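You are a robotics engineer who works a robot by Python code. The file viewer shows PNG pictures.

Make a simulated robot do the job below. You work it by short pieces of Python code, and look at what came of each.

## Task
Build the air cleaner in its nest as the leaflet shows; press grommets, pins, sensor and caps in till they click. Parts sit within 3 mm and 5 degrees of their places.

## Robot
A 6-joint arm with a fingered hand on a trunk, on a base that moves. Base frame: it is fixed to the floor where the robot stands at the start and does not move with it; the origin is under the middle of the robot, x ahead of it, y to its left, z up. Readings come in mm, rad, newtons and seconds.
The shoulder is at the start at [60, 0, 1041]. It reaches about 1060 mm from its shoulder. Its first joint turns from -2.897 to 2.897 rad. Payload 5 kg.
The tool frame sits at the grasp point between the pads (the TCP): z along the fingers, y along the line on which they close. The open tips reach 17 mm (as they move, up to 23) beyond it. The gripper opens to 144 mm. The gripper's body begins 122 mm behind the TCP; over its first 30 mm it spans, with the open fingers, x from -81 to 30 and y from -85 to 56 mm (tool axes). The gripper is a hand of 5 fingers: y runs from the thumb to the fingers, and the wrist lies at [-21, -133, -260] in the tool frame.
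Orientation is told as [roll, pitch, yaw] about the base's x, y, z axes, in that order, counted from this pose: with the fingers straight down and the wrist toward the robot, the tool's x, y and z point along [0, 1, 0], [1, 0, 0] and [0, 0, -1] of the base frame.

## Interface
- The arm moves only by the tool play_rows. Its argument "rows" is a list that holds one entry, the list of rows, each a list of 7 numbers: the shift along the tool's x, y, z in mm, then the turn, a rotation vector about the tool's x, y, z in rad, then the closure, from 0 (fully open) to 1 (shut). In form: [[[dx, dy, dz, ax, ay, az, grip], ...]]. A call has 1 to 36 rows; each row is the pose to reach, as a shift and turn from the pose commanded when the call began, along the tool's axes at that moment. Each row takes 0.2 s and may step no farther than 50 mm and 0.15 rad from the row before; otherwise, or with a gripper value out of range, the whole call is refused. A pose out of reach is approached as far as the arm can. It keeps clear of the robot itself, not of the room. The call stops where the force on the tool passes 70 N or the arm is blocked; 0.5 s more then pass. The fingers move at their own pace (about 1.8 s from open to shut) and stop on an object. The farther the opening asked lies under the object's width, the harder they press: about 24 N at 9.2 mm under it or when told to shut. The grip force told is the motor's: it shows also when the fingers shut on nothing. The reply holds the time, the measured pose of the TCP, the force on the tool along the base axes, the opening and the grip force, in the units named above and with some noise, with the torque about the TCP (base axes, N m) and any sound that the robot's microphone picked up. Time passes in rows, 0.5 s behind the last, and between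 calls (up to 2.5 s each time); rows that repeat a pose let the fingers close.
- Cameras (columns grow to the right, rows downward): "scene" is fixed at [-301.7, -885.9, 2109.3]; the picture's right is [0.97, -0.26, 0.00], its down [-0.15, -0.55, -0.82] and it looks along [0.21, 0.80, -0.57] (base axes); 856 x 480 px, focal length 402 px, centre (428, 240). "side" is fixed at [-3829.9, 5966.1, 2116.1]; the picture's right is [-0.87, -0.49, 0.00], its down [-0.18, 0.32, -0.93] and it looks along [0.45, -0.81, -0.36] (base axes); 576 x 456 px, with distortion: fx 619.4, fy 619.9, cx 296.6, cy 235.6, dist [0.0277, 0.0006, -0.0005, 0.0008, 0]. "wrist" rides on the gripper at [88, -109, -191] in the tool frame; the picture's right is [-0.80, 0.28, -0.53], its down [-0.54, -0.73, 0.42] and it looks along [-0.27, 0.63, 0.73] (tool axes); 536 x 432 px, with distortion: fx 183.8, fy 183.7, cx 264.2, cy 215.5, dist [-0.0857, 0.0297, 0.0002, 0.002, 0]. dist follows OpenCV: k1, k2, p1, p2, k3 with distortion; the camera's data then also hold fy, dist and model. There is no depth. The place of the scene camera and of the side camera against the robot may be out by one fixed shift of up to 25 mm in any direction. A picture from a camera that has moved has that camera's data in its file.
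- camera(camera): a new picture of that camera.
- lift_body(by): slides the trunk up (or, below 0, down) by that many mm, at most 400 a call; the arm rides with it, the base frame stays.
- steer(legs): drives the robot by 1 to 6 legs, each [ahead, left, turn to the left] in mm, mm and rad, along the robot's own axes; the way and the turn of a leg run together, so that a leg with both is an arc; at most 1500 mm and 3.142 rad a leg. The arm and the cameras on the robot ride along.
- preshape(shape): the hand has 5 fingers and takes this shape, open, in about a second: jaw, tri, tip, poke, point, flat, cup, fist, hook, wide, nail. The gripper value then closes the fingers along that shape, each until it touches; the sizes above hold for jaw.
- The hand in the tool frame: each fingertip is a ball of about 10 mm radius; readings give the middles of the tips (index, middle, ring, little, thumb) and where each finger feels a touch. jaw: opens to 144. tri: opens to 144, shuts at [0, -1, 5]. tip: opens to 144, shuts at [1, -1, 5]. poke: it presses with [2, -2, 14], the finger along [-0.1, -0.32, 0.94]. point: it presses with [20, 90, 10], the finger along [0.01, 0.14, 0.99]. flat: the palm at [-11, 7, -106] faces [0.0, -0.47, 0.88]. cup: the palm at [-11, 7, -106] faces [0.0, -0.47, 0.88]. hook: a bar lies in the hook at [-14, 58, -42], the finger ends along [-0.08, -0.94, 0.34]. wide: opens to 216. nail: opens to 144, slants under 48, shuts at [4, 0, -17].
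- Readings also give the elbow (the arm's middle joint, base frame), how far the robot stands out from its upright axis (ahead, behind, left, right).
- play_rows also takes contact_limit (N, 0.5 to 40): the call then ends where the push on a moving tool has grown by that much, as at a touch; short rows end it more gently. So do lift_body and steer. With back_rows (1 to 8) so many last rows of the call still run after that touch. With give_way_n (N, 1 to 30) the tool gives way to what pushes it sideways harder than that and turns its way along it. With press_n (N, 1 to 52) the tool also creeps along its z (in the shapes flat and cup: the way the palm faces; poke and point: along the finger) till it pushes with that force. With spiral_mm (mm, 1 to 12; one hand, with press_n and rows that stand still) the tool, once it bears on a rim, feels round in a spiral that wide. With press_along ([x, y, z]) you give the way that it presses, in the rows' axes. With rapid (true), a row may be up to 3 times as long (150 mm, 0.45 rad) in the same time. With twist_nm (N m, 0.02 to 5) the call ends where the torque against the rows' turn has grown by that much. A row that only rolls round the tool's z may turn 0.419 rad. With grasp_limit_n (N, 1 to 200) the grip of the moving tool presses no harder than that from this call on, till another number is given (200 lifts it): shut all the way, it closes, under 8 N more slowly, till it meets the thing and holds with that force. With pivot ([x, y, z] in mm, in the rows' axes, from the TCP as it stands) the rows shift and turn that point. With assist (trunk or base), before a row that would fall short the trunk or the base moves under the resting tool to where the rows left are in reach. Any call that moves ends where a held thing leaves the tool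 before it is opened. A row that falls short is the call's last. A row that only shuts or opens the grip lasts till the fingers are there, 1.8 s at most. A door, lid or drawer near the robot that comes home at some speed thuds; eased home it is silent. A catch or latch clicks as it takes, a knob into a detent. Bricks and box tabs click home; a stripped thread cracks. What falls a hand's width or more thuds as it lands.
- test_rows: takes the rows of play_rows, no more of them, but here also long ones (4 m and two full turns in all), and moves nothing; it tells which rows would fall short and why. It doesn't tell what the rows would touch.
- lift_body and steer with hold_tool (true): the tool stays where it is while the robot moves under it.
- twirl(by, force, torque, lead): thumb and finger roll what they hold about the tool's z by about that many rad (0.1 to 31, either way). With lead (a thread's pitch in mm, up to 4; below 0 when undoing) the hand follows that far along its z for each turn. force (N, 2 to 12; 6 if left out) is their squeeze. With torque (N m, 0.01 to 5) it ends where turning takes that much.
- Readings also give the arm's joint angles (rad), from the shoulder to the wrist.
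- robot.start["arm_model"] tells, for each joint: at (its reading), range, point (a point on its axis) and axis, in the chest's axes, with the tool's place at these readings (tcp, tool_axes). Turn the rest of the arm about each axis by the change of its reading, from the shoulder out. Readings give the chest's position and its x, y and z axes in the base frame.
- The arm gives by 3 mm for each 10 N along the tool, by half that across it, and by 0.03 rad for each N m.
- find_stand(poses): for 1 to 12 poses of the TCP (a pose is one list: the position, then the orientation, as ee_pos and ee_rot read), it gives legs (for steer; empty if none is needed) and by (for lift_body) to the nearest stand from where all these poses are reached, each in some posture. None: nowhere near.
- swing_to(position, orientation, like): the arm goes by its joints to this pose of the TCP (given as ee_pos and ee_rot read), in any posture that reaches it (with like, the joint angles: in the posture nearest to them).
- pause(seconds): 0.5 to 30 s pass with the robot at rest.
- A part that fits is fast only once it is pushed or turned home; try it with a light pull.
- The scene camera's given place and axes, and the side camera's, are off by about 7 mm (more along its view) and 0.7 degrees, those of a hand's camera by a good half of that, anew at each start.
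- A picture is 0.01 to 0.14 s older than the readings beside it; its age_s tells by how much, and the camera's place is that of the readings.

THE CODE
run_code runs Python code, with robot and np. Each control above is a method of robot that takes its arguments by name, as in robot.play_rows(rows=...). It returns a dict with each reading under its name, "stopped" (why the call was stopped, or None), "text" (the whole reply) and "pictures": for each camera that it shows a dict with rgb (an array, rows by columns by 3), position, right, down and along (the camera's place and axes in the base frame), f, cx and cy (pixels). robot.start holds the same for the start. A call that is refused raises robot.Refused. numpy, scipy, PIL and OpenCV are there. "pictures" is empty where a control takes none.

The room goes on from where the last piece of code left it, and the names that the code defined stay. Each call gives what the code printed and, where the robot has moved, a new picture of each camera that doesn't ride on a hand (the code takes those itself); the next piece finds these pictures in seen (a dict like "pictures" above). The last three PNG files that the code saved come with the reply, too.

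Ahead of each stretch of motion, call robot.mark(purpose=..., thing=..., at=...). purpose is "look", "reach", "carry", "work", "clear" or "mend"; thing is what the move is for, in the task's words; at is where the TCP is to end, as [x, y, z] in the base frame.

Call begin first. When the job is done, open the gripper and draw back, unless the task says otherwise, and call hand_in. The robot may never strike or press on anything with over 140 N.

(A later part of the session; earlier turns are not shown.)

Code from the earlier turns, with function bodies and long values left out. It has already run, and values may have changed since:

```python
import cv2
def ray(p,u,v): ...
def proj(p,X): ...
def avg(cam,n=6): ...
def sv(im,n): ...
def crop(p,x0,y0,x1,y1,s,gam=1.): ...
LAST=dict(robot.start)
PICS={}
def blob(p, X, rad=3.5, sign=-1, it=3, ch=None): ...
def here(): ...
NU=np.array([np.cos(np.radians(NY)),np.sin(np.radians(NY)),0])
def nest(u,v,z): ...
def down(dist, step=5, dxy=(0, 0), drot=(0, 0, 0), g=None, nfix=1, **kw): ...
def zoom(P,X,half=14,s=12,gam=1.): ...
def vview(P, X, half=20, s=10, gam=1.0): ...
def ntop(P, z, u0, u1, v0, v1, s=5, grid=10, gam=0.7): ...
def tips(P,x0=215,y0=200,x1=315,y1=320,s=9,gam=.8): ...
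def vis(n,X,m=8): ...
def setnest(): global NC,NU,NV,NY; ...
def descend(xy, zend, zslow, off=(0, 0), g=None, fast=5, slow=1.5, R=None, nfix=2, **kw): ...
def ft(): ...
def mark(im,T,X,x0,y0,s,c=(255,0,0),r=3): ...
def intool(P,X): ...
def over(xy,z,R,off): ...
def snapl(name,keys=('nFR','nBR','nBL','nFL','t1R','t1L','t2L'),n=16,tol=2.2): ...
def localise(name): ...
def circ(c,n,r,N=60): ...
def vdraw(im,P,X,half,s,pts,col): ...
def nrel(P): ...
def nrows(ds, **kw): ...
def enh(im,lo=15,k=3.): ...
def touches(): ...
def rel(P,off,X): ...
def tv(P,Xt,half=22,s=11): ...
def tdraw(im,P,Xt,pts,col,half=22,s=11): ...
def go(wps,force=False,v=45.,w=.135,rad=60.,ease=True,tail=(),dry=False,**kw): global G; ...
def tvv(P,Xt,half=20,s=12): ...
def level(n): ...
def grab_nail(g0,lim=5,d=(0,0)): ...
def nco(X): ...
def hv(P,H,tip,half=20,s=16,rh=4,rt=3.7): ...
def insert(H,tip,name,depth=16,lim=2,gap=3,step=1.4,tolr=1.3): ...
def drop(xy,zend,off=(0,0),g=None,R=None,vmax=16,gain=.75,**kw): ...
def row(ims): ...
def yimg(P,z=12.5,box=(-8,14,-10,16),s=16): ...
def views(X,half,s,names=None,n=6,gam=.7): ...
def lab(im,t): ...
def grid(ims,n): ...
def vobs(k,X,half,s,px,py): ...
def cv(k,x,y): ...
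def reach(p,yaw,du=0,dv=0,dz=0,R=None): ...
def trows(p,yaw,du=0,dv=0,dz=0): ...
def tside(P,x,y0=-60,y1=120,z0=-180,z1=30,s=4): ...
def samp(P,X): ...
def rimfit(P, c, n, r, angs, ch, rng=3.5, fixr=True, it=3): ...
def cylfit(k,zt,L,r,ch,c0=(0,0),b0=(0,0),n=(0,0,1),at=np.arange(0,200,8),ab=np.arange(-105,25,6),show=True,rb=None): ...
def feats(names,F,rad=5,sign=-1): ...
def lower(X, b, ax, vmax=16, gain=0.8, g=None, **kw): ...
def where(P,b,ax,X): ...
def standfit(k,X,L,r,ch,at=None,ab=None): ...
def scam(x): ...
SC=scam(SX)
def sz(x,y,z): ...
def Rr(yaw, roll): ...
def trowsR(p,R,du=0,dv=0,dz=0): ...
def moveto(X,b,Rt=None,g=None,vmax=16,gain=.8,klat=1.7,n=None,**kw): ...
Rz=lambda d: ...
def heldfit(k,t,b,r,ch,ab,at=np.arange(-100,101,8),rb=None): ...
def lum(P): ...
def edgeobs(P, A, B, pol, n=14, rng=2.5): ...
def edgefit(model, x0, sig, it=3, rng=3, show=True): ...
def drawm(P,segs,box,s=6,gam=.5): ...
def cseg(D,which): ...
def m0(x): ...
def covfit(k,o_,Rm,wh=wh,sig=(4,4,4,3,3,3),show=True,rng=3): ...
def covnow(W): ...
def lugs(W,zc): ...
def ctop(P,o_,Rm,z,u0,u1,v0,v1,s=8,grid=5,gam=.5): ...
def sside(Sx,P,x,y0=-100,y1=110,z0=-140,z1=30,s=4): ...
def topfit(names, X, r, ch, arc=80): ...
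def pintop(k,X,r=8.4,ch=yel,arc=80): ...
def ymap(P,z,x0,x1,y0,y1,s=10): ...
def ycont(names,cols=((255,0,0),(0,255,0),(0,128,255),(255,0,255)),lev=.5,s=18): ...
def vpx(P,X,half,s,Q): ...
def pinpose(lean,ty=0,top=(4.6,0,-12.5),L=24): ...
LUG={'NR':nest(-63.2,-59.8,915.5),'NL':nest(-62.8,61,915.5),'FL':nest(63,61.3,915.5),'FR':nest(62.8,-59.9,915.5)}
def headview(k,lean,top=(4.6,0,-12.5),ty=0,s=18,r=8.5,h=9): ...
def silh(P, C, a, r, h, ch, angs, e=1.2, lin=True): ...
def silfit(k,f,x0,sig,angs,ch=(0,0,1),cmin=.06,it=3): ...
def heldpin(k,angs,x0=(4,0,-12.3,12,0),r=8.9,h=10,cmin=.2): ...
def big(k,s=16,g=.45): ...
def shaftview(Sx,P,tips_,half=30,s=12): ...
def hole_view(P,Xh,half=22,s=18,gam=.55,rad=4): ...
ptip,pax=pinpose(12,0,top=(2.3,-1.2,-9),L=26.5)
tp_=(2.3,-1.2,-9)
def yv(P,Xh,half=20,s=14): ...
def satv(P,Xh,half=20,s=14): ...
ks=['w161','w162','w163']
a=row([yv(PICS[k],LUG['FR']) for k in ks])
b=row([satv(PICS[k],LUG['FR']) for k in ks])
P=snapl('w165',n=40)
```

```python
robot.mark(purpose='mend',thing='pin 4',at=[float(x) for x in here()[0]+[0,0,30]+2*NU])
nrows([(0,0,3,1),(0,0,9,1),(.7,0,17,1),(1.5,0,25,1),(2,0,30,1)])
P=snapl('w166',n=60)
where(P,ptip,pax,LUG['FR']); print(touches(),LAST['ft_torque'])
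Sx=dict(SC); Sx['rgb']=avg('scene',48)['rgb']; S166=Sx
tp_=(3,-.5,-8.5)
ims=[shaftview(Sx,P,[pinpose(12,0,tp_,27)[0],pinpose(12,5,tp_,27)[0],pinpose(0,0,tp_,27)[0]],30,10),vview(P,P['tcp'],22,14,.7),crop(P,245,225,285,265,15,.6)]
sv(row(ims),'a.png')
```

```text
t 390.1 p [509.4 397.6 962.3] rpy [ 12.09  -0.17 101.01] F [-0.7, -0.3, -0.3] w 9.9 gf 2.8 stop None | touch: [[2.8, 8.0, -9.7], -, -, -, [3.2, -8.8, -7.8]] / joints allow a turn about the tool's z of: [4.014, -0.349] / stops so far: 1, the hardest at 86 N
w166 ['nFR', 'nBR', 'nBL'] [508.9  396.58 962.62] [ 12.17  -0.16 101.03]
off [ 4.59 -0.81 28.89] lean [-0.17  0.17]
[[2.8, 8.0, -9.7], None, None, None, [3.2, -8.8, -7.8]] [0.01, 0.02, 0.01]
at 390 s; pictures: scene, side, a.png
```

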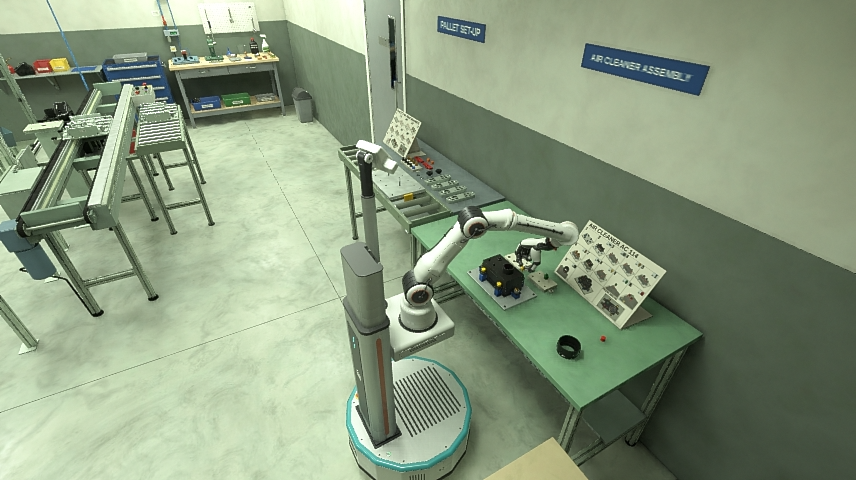

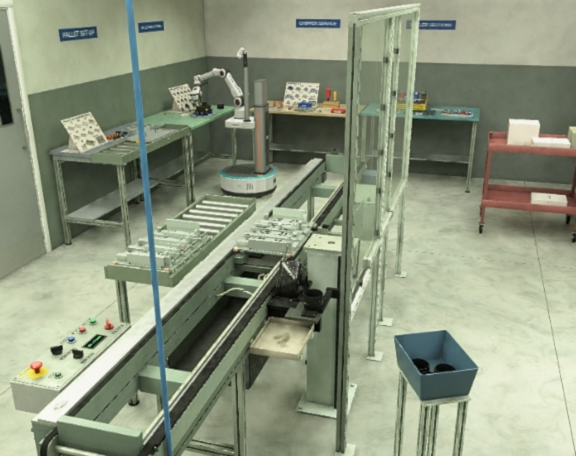

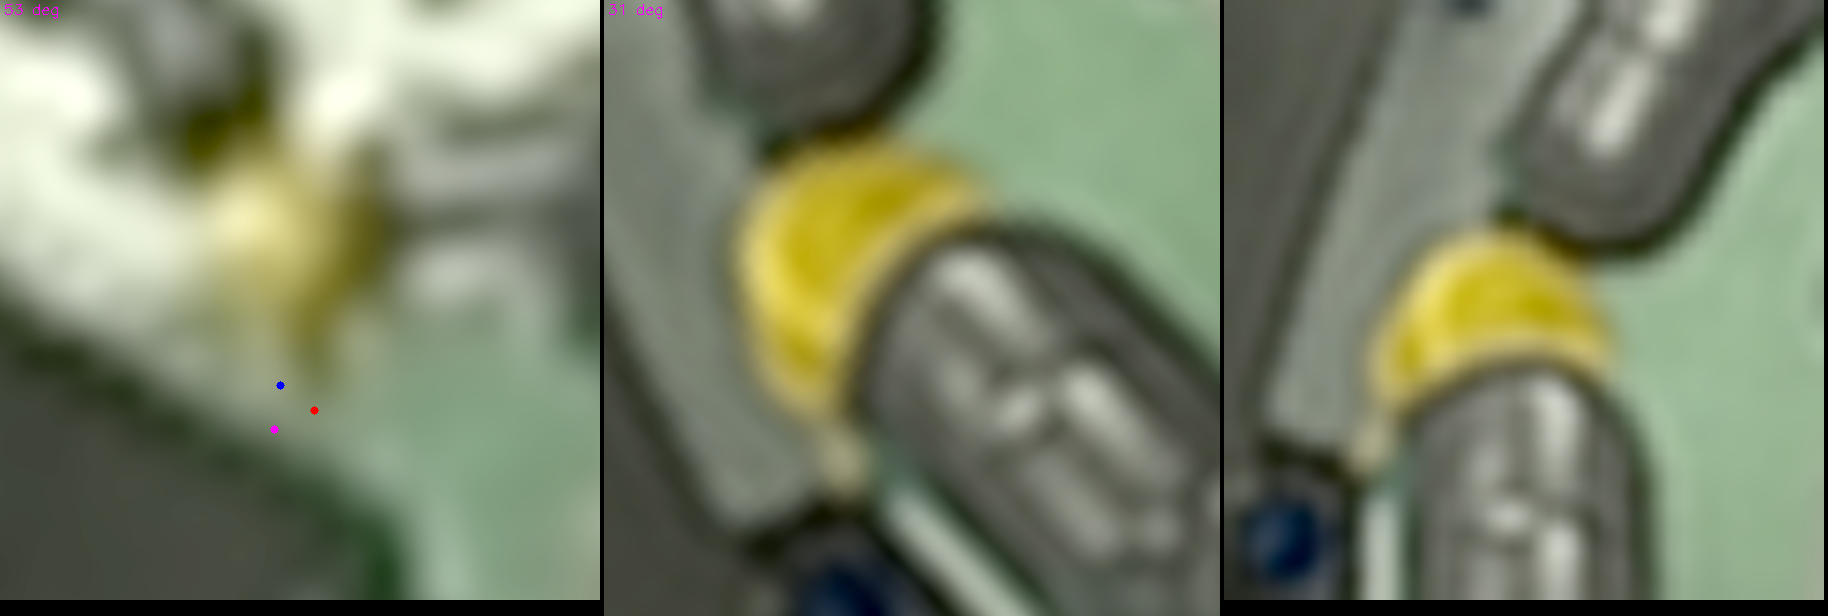

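```python
def pinov(P,models,half=22,s=18,gam=.7,Xt=(2,0,2),rs=3.0):
    Xc=P['tcp']+P['R']@np.array(Xt,float); im=vview(P,Xc,half,s,gam)
    for (tp,lean,ty,L),col in zip(models,((255,0,0),(0,0,255),(255,0,255),(0,255,255))):
        tip_,a=pinpose(lean,ty,tp,L)
        for C_,rr in((np.array(tp),8.7),(np.array(tp)+9.5*a,8.7),(tip_,rs)):
            q=np.array(circ(C_,a,rr,40)); q=vpx(P,Xc,half,s,P['tcp']+q@P['R'].T)
            for x,y in q: cv2.circle(im,(int(x),int(y)),1,col,-1)
    return im
M=[((3.2,-.4,-8.5),12,0,27),((3.2,-.4,-8.5),2,0,27)]
sv(row([pinov(PICS['w160'],[((2,-1,-9),12,0,27)]),pinov(P,M)]),'a.png')
sv(row([pinov(PICS['w160'],[]),pinov(P,[])]),'b.png')
```

```text
at 390 s; pictures: a.png, b.png
```

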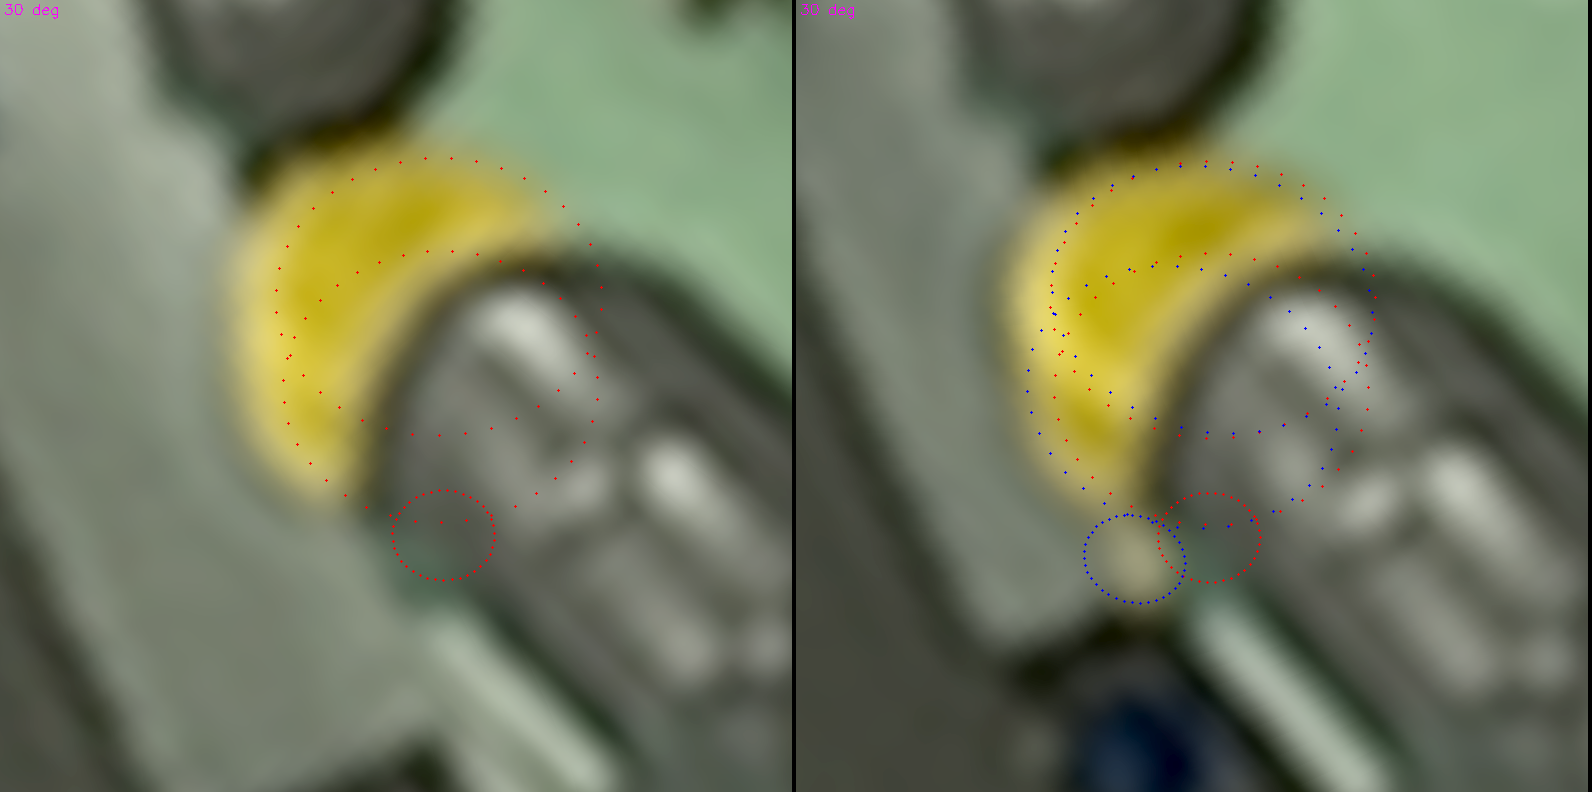

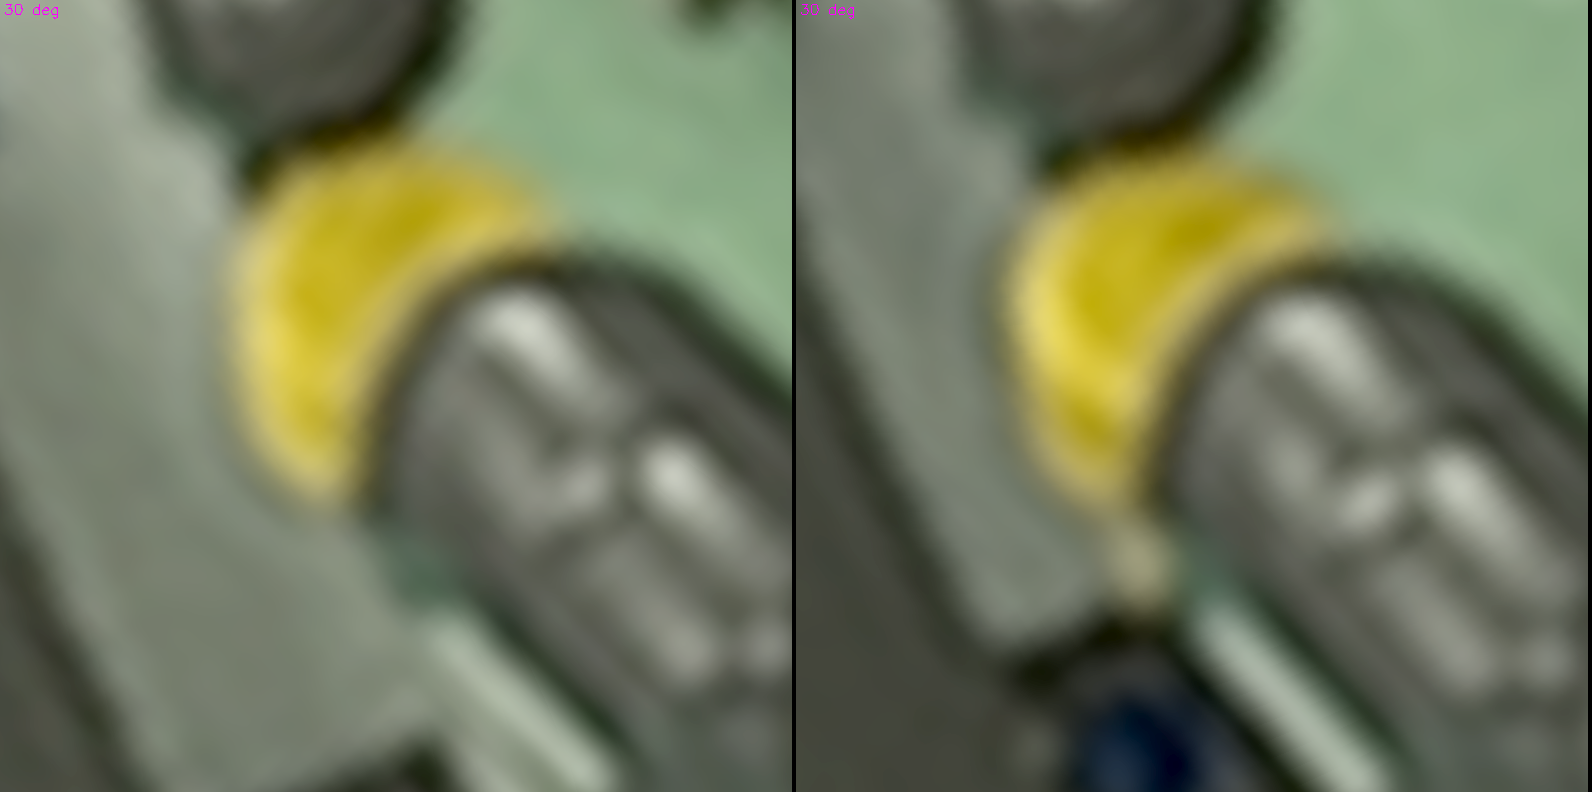

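```python
Xc=P['tcp']+P['R']@np.array([2,0,2.])
def onplane(ob,z):
    o_,r_=ray(*ob); return o_+r_*(z-o_[2])/r_[2]
ztop=(P['tcp']+P['R']@np.array([5,0,-8.5]))[2]
Hd=onplane(vobs(P,Xc,22,18,1172-796,294),ztop); Tp=onplane(vobs(P,Xc,22,18,1155-796,563),ztop-27)
print('head',nco(Hd),intool(P,Hd),'tip',nco(Tp),intool(P,Tp))
u_,Xb,c_2=blob(P,LUG['FR'],5); print(nco(Xb))
sv(row([ntop(P,916.5,48,78,-74,-44,22,5),ntop(PICS['w160'],916.5,48,78,-74,-44,22,5)]),'a.png')
sv(row([ntop(PICS['w151'],916.5,48,78,46,76,22,5),shaftview(S166,P,[intool(P,Hd),intool(P,Tp)],30,11)]),'b.png')
```

```text
head [ 64.66 -58.15 971.98] [ 5.3   0.33 -8.43] tip [ 62.95 -59.4  944.98] [ 1.24 -1.05 18.31]
[ 63.05 -58.57 916.5 ]
at 390 s; pictures: a.png, b.png
```

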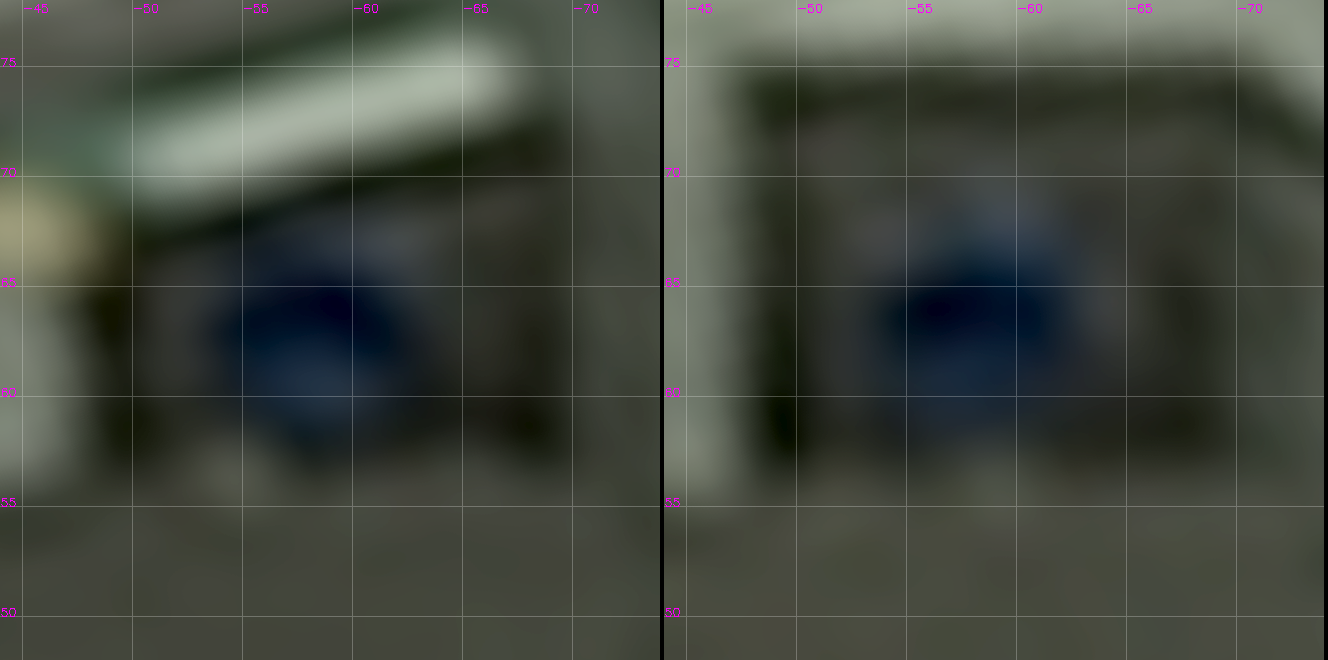

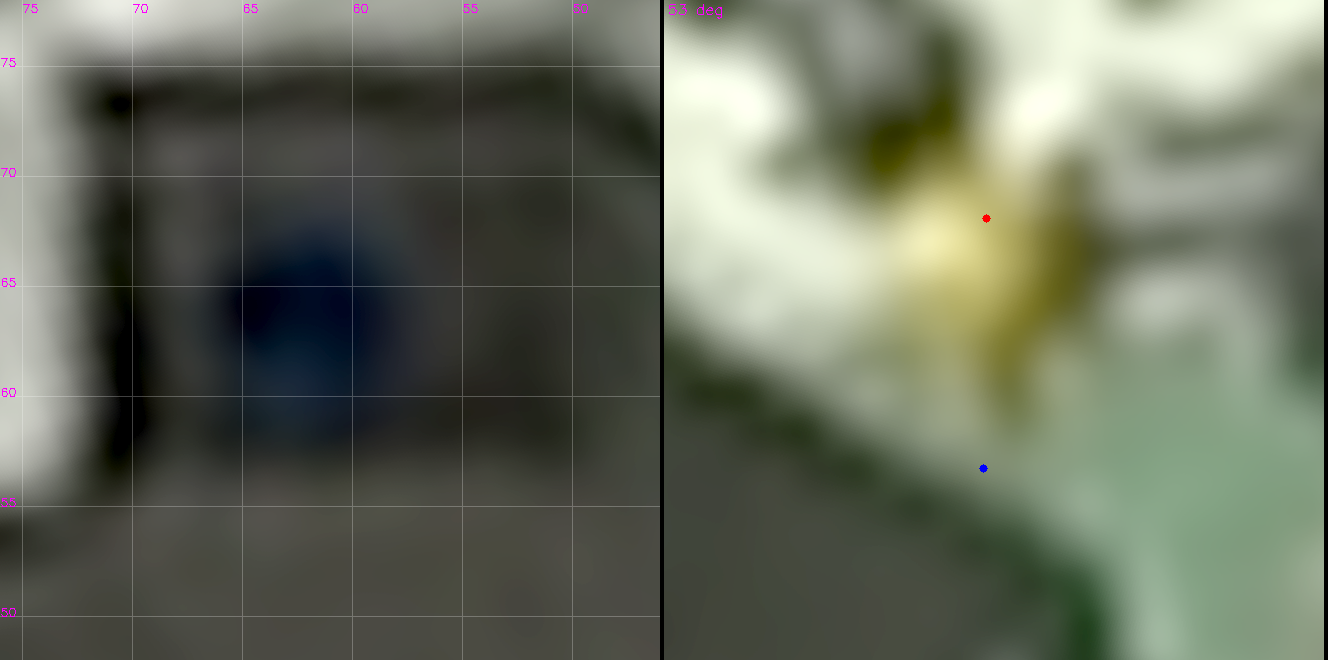

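```python
ptip=intool(P,Tp); pax=ptip-intool(P,Hd); pax/=np.linalg.norm(pax); tp_=intool(P,Hd)
LUG['FR']=nest(62.9,-58.2,916.5)
robot.mark(purpose='carry',thing='pin 4',at=[float(x) for x in LUG['FR']+[0,0,-1]])
moveto(LUG['FR']+[0,0,4],ptip,None,vmax=9,klat=1.6)
P=snapl('w167',n=40)
where(P,ptip,pax,LUG['FR']); print(touches(),LAST['ft_torque'])
ht=pintop('w167',P['tcp']+P['R']@np.array(tp_))
sv(row([hole_view(P,LUG['FR'],20,14),yv(P,LUG['FR']),satv(P,LUG['FR'])]),'a.png')
```

```text
corr [-0.26  0.93] turn [0. 0. 0.] rows 5
t 391.5 p [509.8 396.8 937.8] rpy [ 12.2   -0.17 101.01] F [1.1, -0.5, -0.1] w 9.9 gf 2.8 stop None | touch: [[2.9, 7.7, -8.9], -, -, -, [3.0, -9.3, -7.7]] / joints allow a turn about the tool's z of: [4.189, -0.349] / stops so far: 1, the hardest at 86 N
w167 ['nFR', 'nBR'] [509.52 396.36 938.31] [ 12.24  -0.17 101.05]
off [ 0.58 -1.55  4.18] lean [-3.69 -2.64]
[[2.9, 7.7, -8.9], None, None, None, [3.0, -9.3, -7.7]] [-0.04, 0.0, 0.02]
w167 [ 65.9  -58.55 947.68] (8.4, 0.22) tool [ 4.64  0.31 -8.58]
at 391 s; pictures: scene, side, a.png
```

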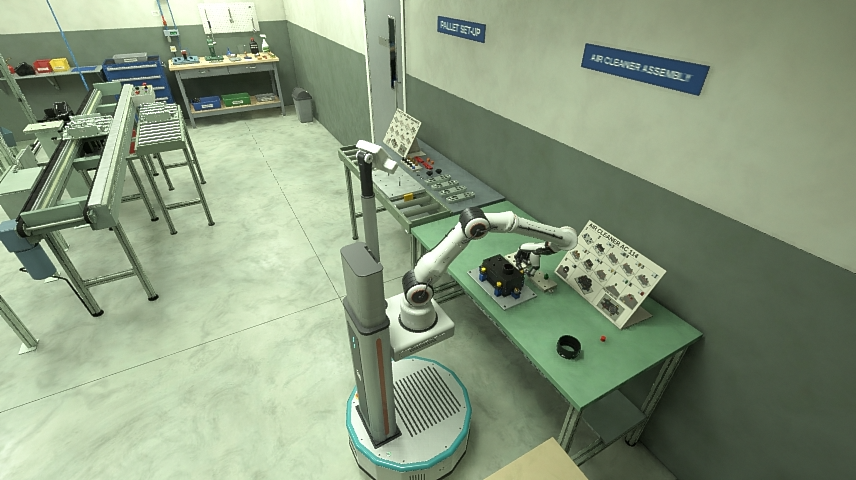

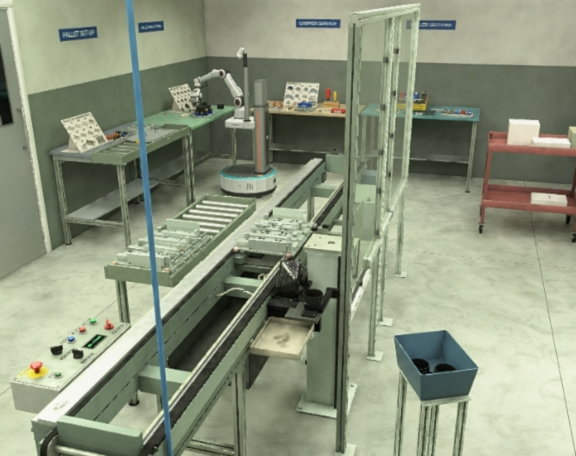

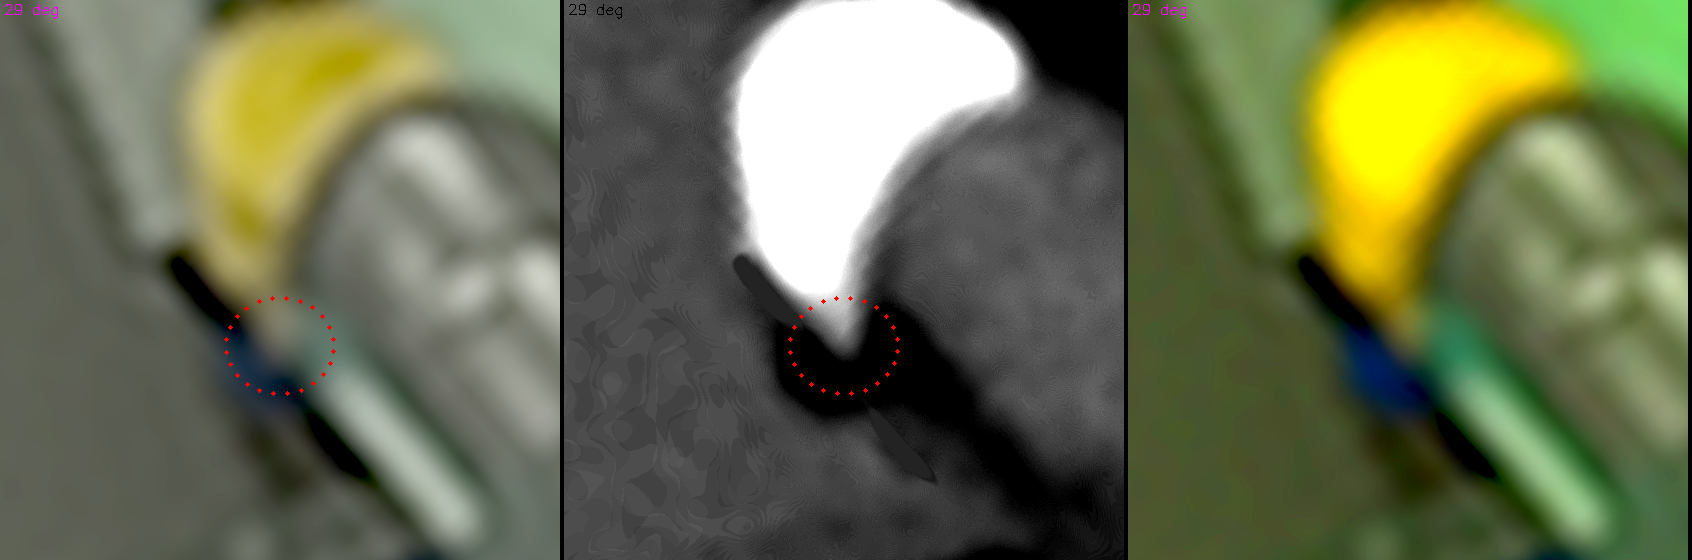

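```python
nrows([(-.7,.7,-.8,1)]+[(-.8,.8,-d,1) for d in np.arange(2,13,1.4)],contact_limit=3.5)
P=snapl('w168',n=40)
where(P,ptip,pax,LUG['FR']); print(touches(),LAST['ft_torque'])
ht=pintop('w168',P['tcp']+P['R']@np.array(tp_))
sv(row([hole_view(P,LUG['FR'],20,14),yv(P,LUG['FR']),satv(P,LUG['FR'])]),'a.png')
```

```text
t 394.0 p [506.4 397.9 927.8] rpy [ 12.09  -0.17 101.01] F [1.1, 0.6, -0.5] w 10.0 gf 4.4 stop stopped in row 9: the force on the tool changed by as much as was asked; the commanded pose now lies on the row's line, as far along as the tool got | touch: [[3.7, 8.0, -8.2], -, -, -, [4.2, -10.0, -7.0]] / joints allow a turn about the tool's z of: [4.189, -0.349] / stops so far: 1, the hardest at 86 N / stopped in row 9: the force on the tool changed by as much as was asked; the commanded pose now lies on the row's line, as far along as the tool got
w168 ['nFR', 'nBR'] [507.08 397.45 928.49] [ 12.15  -0.2  101.08]
off [-1.52  0.06 -5.65] lean [-3.59 -2.61]
[[3.7, 8.0, -8.2], None, None, None, [4.2, -10.0, -7.0]] [-0.01, -0.01, -0.01]
w168 [ 63.29 -57.22 937.86] (8.4, 0.35) tool [ 5.09  0.02 -8.48]
at 394 s; pictures: scene, side, a.png
```

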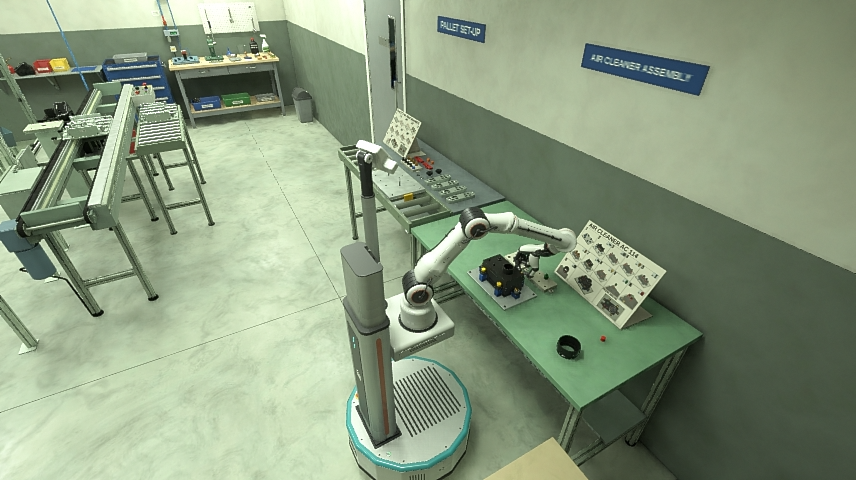

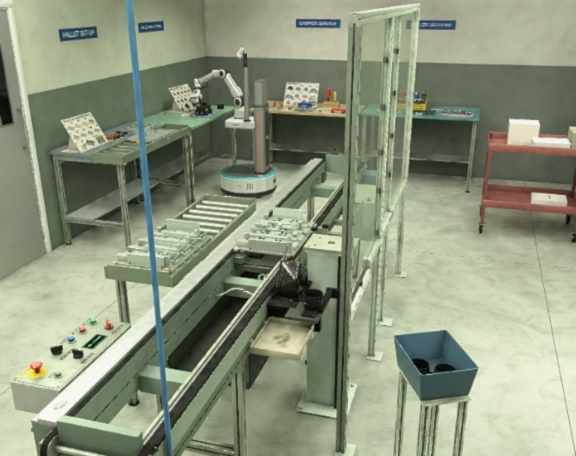

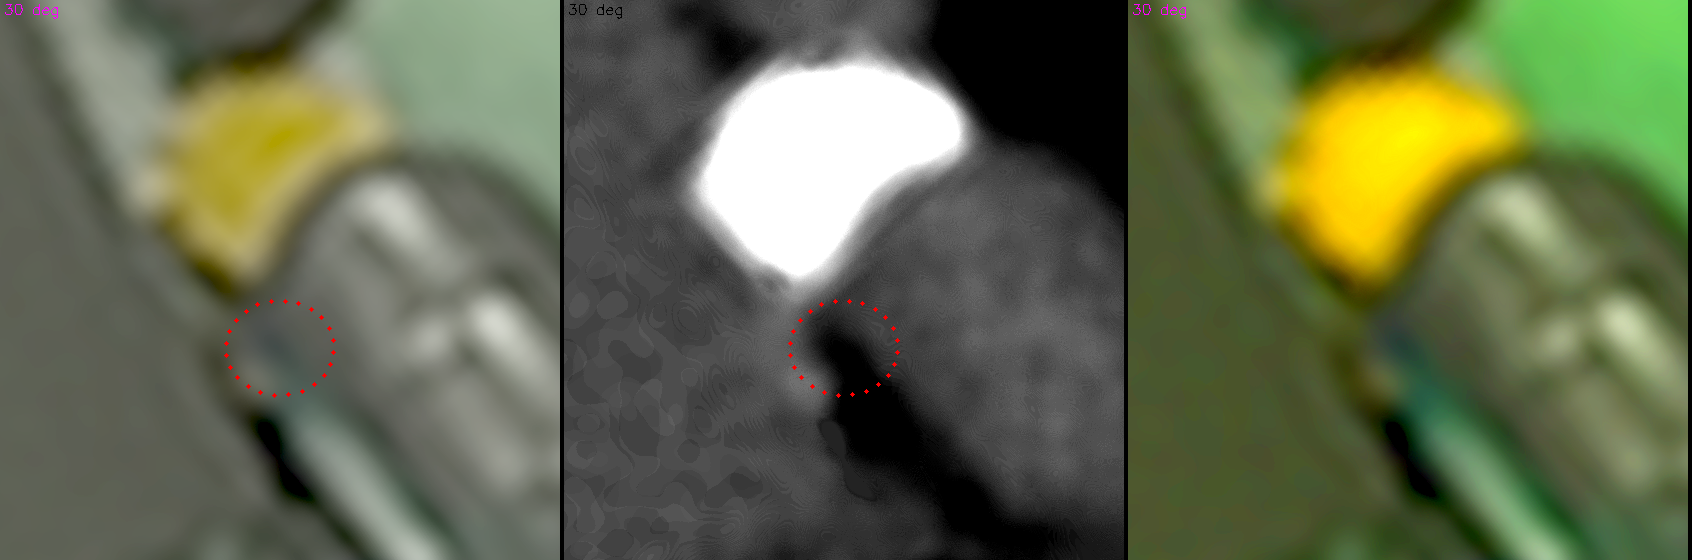

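```python
nrows([(0,-.1*k,-1.3*k,1) for k in range(1,8)],contact_limit=6)
P=snapl('w169',n=20)
print(touches(),LAST['ft_torque'])
ht=pintop('w169',P['tcp']+P['R']@np.array([4.5,0,-11]))
sv(row([hole_view(P,LUG['FR'],20,14)]),'a.png')
```

```text
t 396.1 p [507.5 396.8 924.5] rpy [ 12.2   -0.23 101.01] F [0.6, 1.2, 0.8] w 9.2 gf 5.0 stop stopped in row 7: the force on the tool changed by as much as was asked; the commanded pose now lies on the row's line, as far along as the tool got | touch: [[4.1, 7.8, -8.1], -, -, -, [4.9, -10.4, -6.7]] / joints allow a turn about the tool's z of: [4.189, -0.349] / stops so far: 1, the hardest at 86 N / stopped in row 7: the force on the tool changed by as much as was asked; the commanded pose now lies on the row's line, as far along as the tool got
w169 ['nFR', 'nBR'] [507.96 397.36 924.44] [ 12.22  -0.17 101.05]
[[4.1, 7.8, -8.1], None, None, None, [4.9, -10.4, -6.7]] [0.01, 0.02, 0.0]
w169 [ 63.36 -59.66 936.14] (8.4, 0.4) tool [  6.28  -2.16 -10.62]
at 396 s; pictures: scene, side, a.png
```

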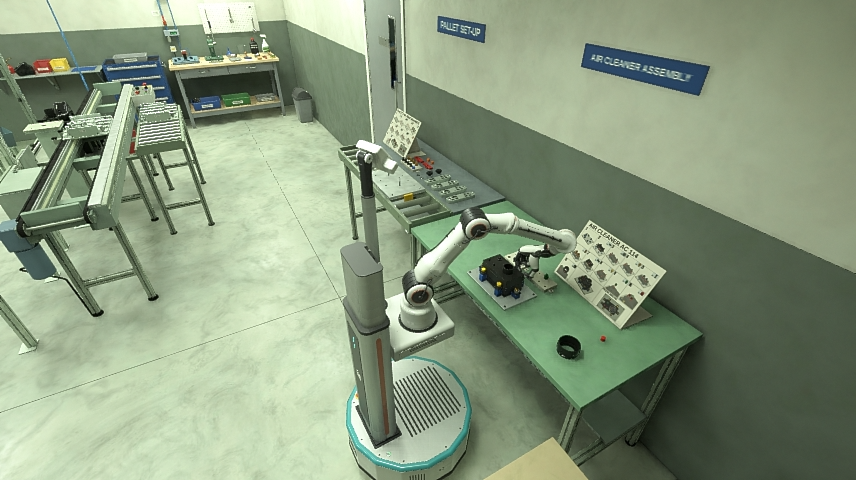

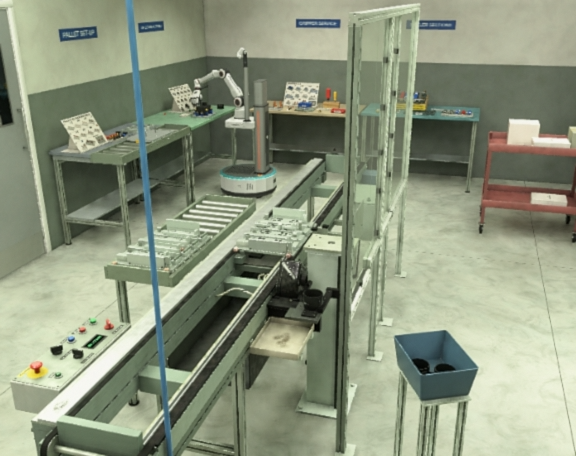

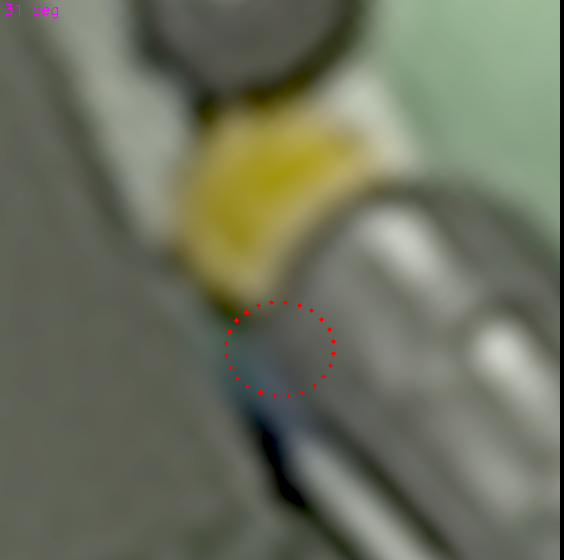

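```python
robot.mark(purpose='work',thing='pin 4',at=[507.5,397.0,916.])
nrows([(0,0,-d,1) for d in np.arange(1.2,14.5,1.2)],contact_limit=15)
P=snapl('w170',n=20)
print(touches(),LAST['ft_torque'])
ht=pintop('w170',nest(63,-58.3,925.5))
sv(row([hole_view(P,LUG['FR'],20,14)]),'a.png')
```

```text
t 399.2 p [510.  397.7 917.4] rpy [ 12.09  -0.17 101.01] F [-0.7, -0.3, 4.9] w 10.2 gf 5.2 stop stopped in row 12: the force on the tool changed by as much as was asked; the commanded pose now lies on the row's line, as far along as the tool got | touch: [[4.5, 7.2, -9.1], -, -, -, [6.3, -9.9, -7.9]] / joints allow a turn about the tool's z of: [4.363, -0.349] / heard: snap / stops so far: 1, the hardest at 86 N / stopped in row 12: the force on the tool changed by as much as was asked; the commanded pose now lies on the row's line, as far along as the tool got
w170 ['nFR', 'nBR'] [509.41 397.41 917.96] [ 12.15  -0.13 101.03]
[[4.5, 7.2, -9.1], None, None, None, [6.3, -9.9, -7.9]] [0.04, 0.03, 0.02]
w170 [ 65.07 -56.71 925.5 ] (8.4, 0.28) tool [ 5.21  1.07 -6.59]
at 399 s; pictures: scene, side, a.png
```

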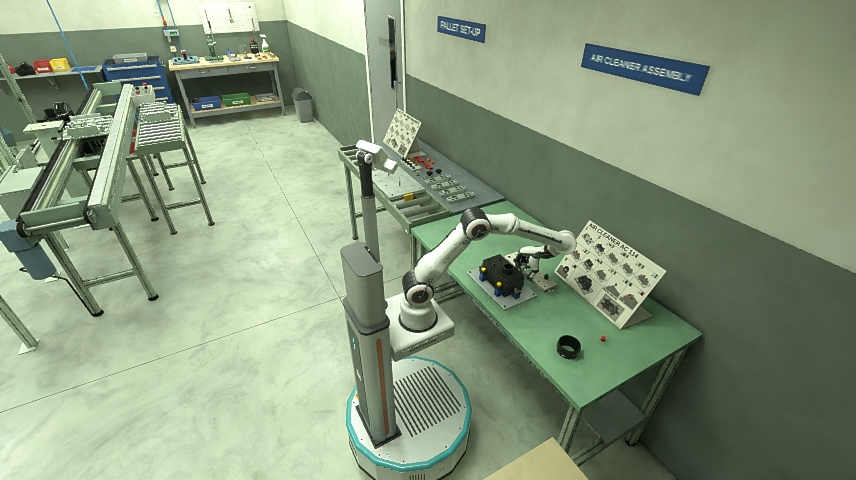

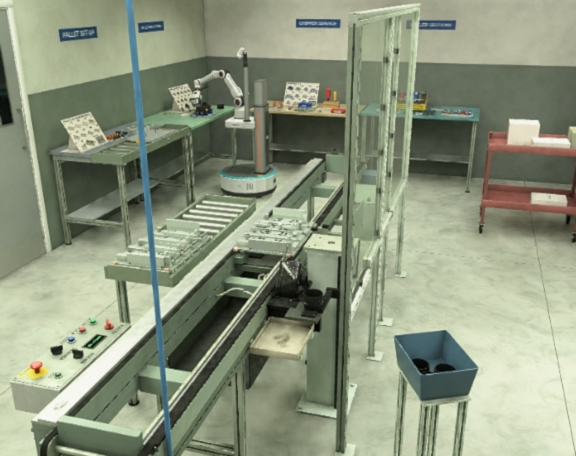

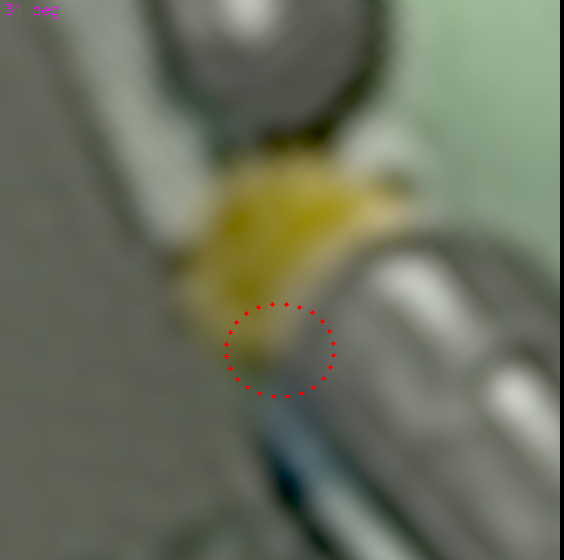

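```python
SEN=nest(205,-81.7,890); BOSS=nest(22,56,962.5)
def best(X,n=12,keys=None,maxang=90):
    out=[]
    for k,Pk in PICS.items():
        if keys is not None and k not in keys: continue
        try:
            u=proj(Pk,X)[0]
        except Exception: continue
        d=X-Pk['position']; 
        if d@Pk['along']<=0: continue
        if 12<u[0]<524 and 12<u[1]<420: out.append((round(float(np.linalg.norm(d))),k,np.round(u).astype(int).tolist(),round(float(np.degrees(np.arccos(-d[2]/np.linalg.norm(d)))))))
    return sorted(out)[:n]
b=best(SEN,40); print(b)
ims=[lab(vview(PICS[k],SEN-[0,0,5],28,4,.8),k) for _,k,_,_ in b[:35]]
sv(grid(ims,7),'a.png')
```

```text
[(217, 'w125', [225, 215], 34), (217, 'w126', [225, 215], 34), (217, 'w158', [291, 274], 33), (224, 'w149', [307, 282], 36), (225, 'w138', [244, 217], 36), (233, 'w19', [188, 148], 46), (233, 'w20', [189, 148], 46), (236, 'w18', [187, 152], 45), (242, 'w157', [280, 280], 29), (244, 'w124', [220, 226], 30), (247, 'w148', [295, 287], 32), (249, 'w137', [238, 228], 32), (249, 'w16', [185, 164], 41), (253, 'w127', [217, 232], 28), (253, 'w21', [185, 162], 42), (254, 'w159', [274, 283], 28), (261, 'w139', [235, 231], 31), (262, 'w150', [289, 290], 31), (264, 'w17', [183, 171], 39), (272, 'w15', [183, 175], 39), (285, 'w104', [51, 182], 37), (299, 'w74', [348, 289], 56), (308, 'w155', [331, 419], 40), (311, 'w154', [328, 415], 39), (311, 'w170', [336, 307], 41), (314, 'w73', [332, 292], 52), (316, 'w152', [326, 417], 39), (316, 'w153', [326, 416], 39), (316, 'w75', [332, 293], 52), (317, 'w169', [334, 308], 41), (320, 'w122', [230, 219], 29), (320, 'w123', [230, 219], 29), (321, 'w168', [333, 309], 40), (325, 'w165', [330, 307], 40), (326, 'w164', [331, 308], 40), (327, 'w163', [331, 308], 40), (327, 'w167', [328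, 308], 39), (327, 'w97', [85, 197], 43), (328, 'w105', [65, 206], 31), (328, 'w162', [332, 308], 40)]
at 399 s; pictures: a.png
```

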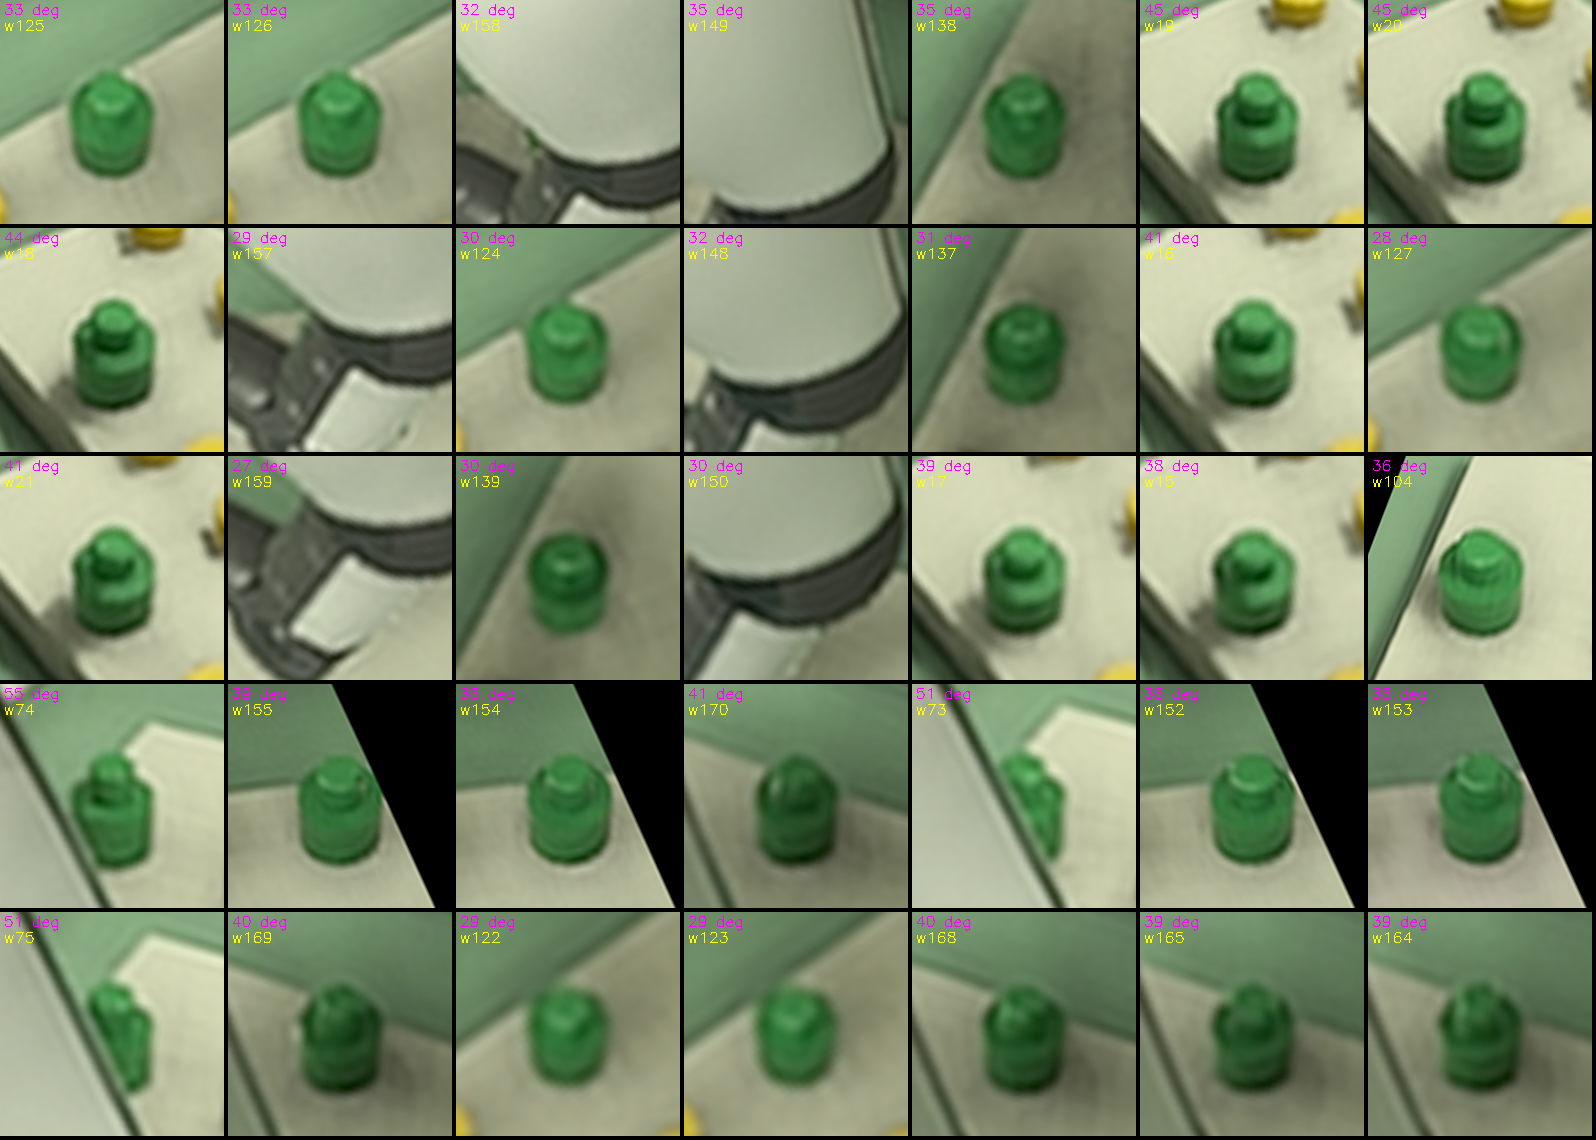

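```python
keys=[k for k in PICS if k[0]=='w' and k[1:].isdigit() and int(k[1:])>=129]
b=best(BOSS,60,keys); print(b)
ims=[lab(vview(PICS[k],BOSS,22,6,.6),k) for _,k,_,_ in b[:24]]
sv(grid(ims,6),'a.png')
sv(row([ntop(PICS[k],962.5,-50,55,10,95,6,10,.6) for k in ('w151','w156','w160')]),'b.png')
```

```text
[(166, 'w135', [126, 321], 16), (174, 'w134', [130, 323], 15), (177, 'w133', [128, 324], 15), (178, 'w131', [129, 325], 14), (178, 'w132', [129, 325], 14), (184, 'w130', [132, 323], 14), (189, 'w156', [241, 221], 34), (196, 'w155', [239, 225], 33), (201, 'w154', [238, 226], 32), (202, 'w146', [204, 200], 36), (204, 'w152', [237, 230], 31), (204, 'w153', [237, 230], 31), (209, 'w142', [202, 209], 27), (209, 'w143', [202, 209], 27), (209, 'w145', [204, 204], 35), (211, 'w144', [204, 205], 35), (213, 'w141', [201, 211], 26), (220, 'w136', [135, 325], 13), (227, 'w149', [164, 102], 61), (235, 'w129', [145, 323], 17), (241, 'w148', [165, 126], 56), (248, 'w151', [224, 244], 25), (250, 'w150', [167, 139], 52), (256, 'w140', [197, 226], 29), (260, 'w147', [196, 227], 28), (278, 'w170', [264, 159], 54), (282, 'w169', [264, 163], 53), (284, 'w168', [263, 165], 53), (288, 'w162', [264, 168], 52), (288, 'w163', [264, 167], 52), (288, 'w164', [263, 167], 52), (288, 'w165', [262, 166], 52), (289, 'w161', [264, 170], 51), (291, 'w167', [260, 169], 51), (307, 'w166', [255, 180], 48), (321, 'w160', [250, 188], 44)]
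at 399 s; pictures: a.png, b.png
```

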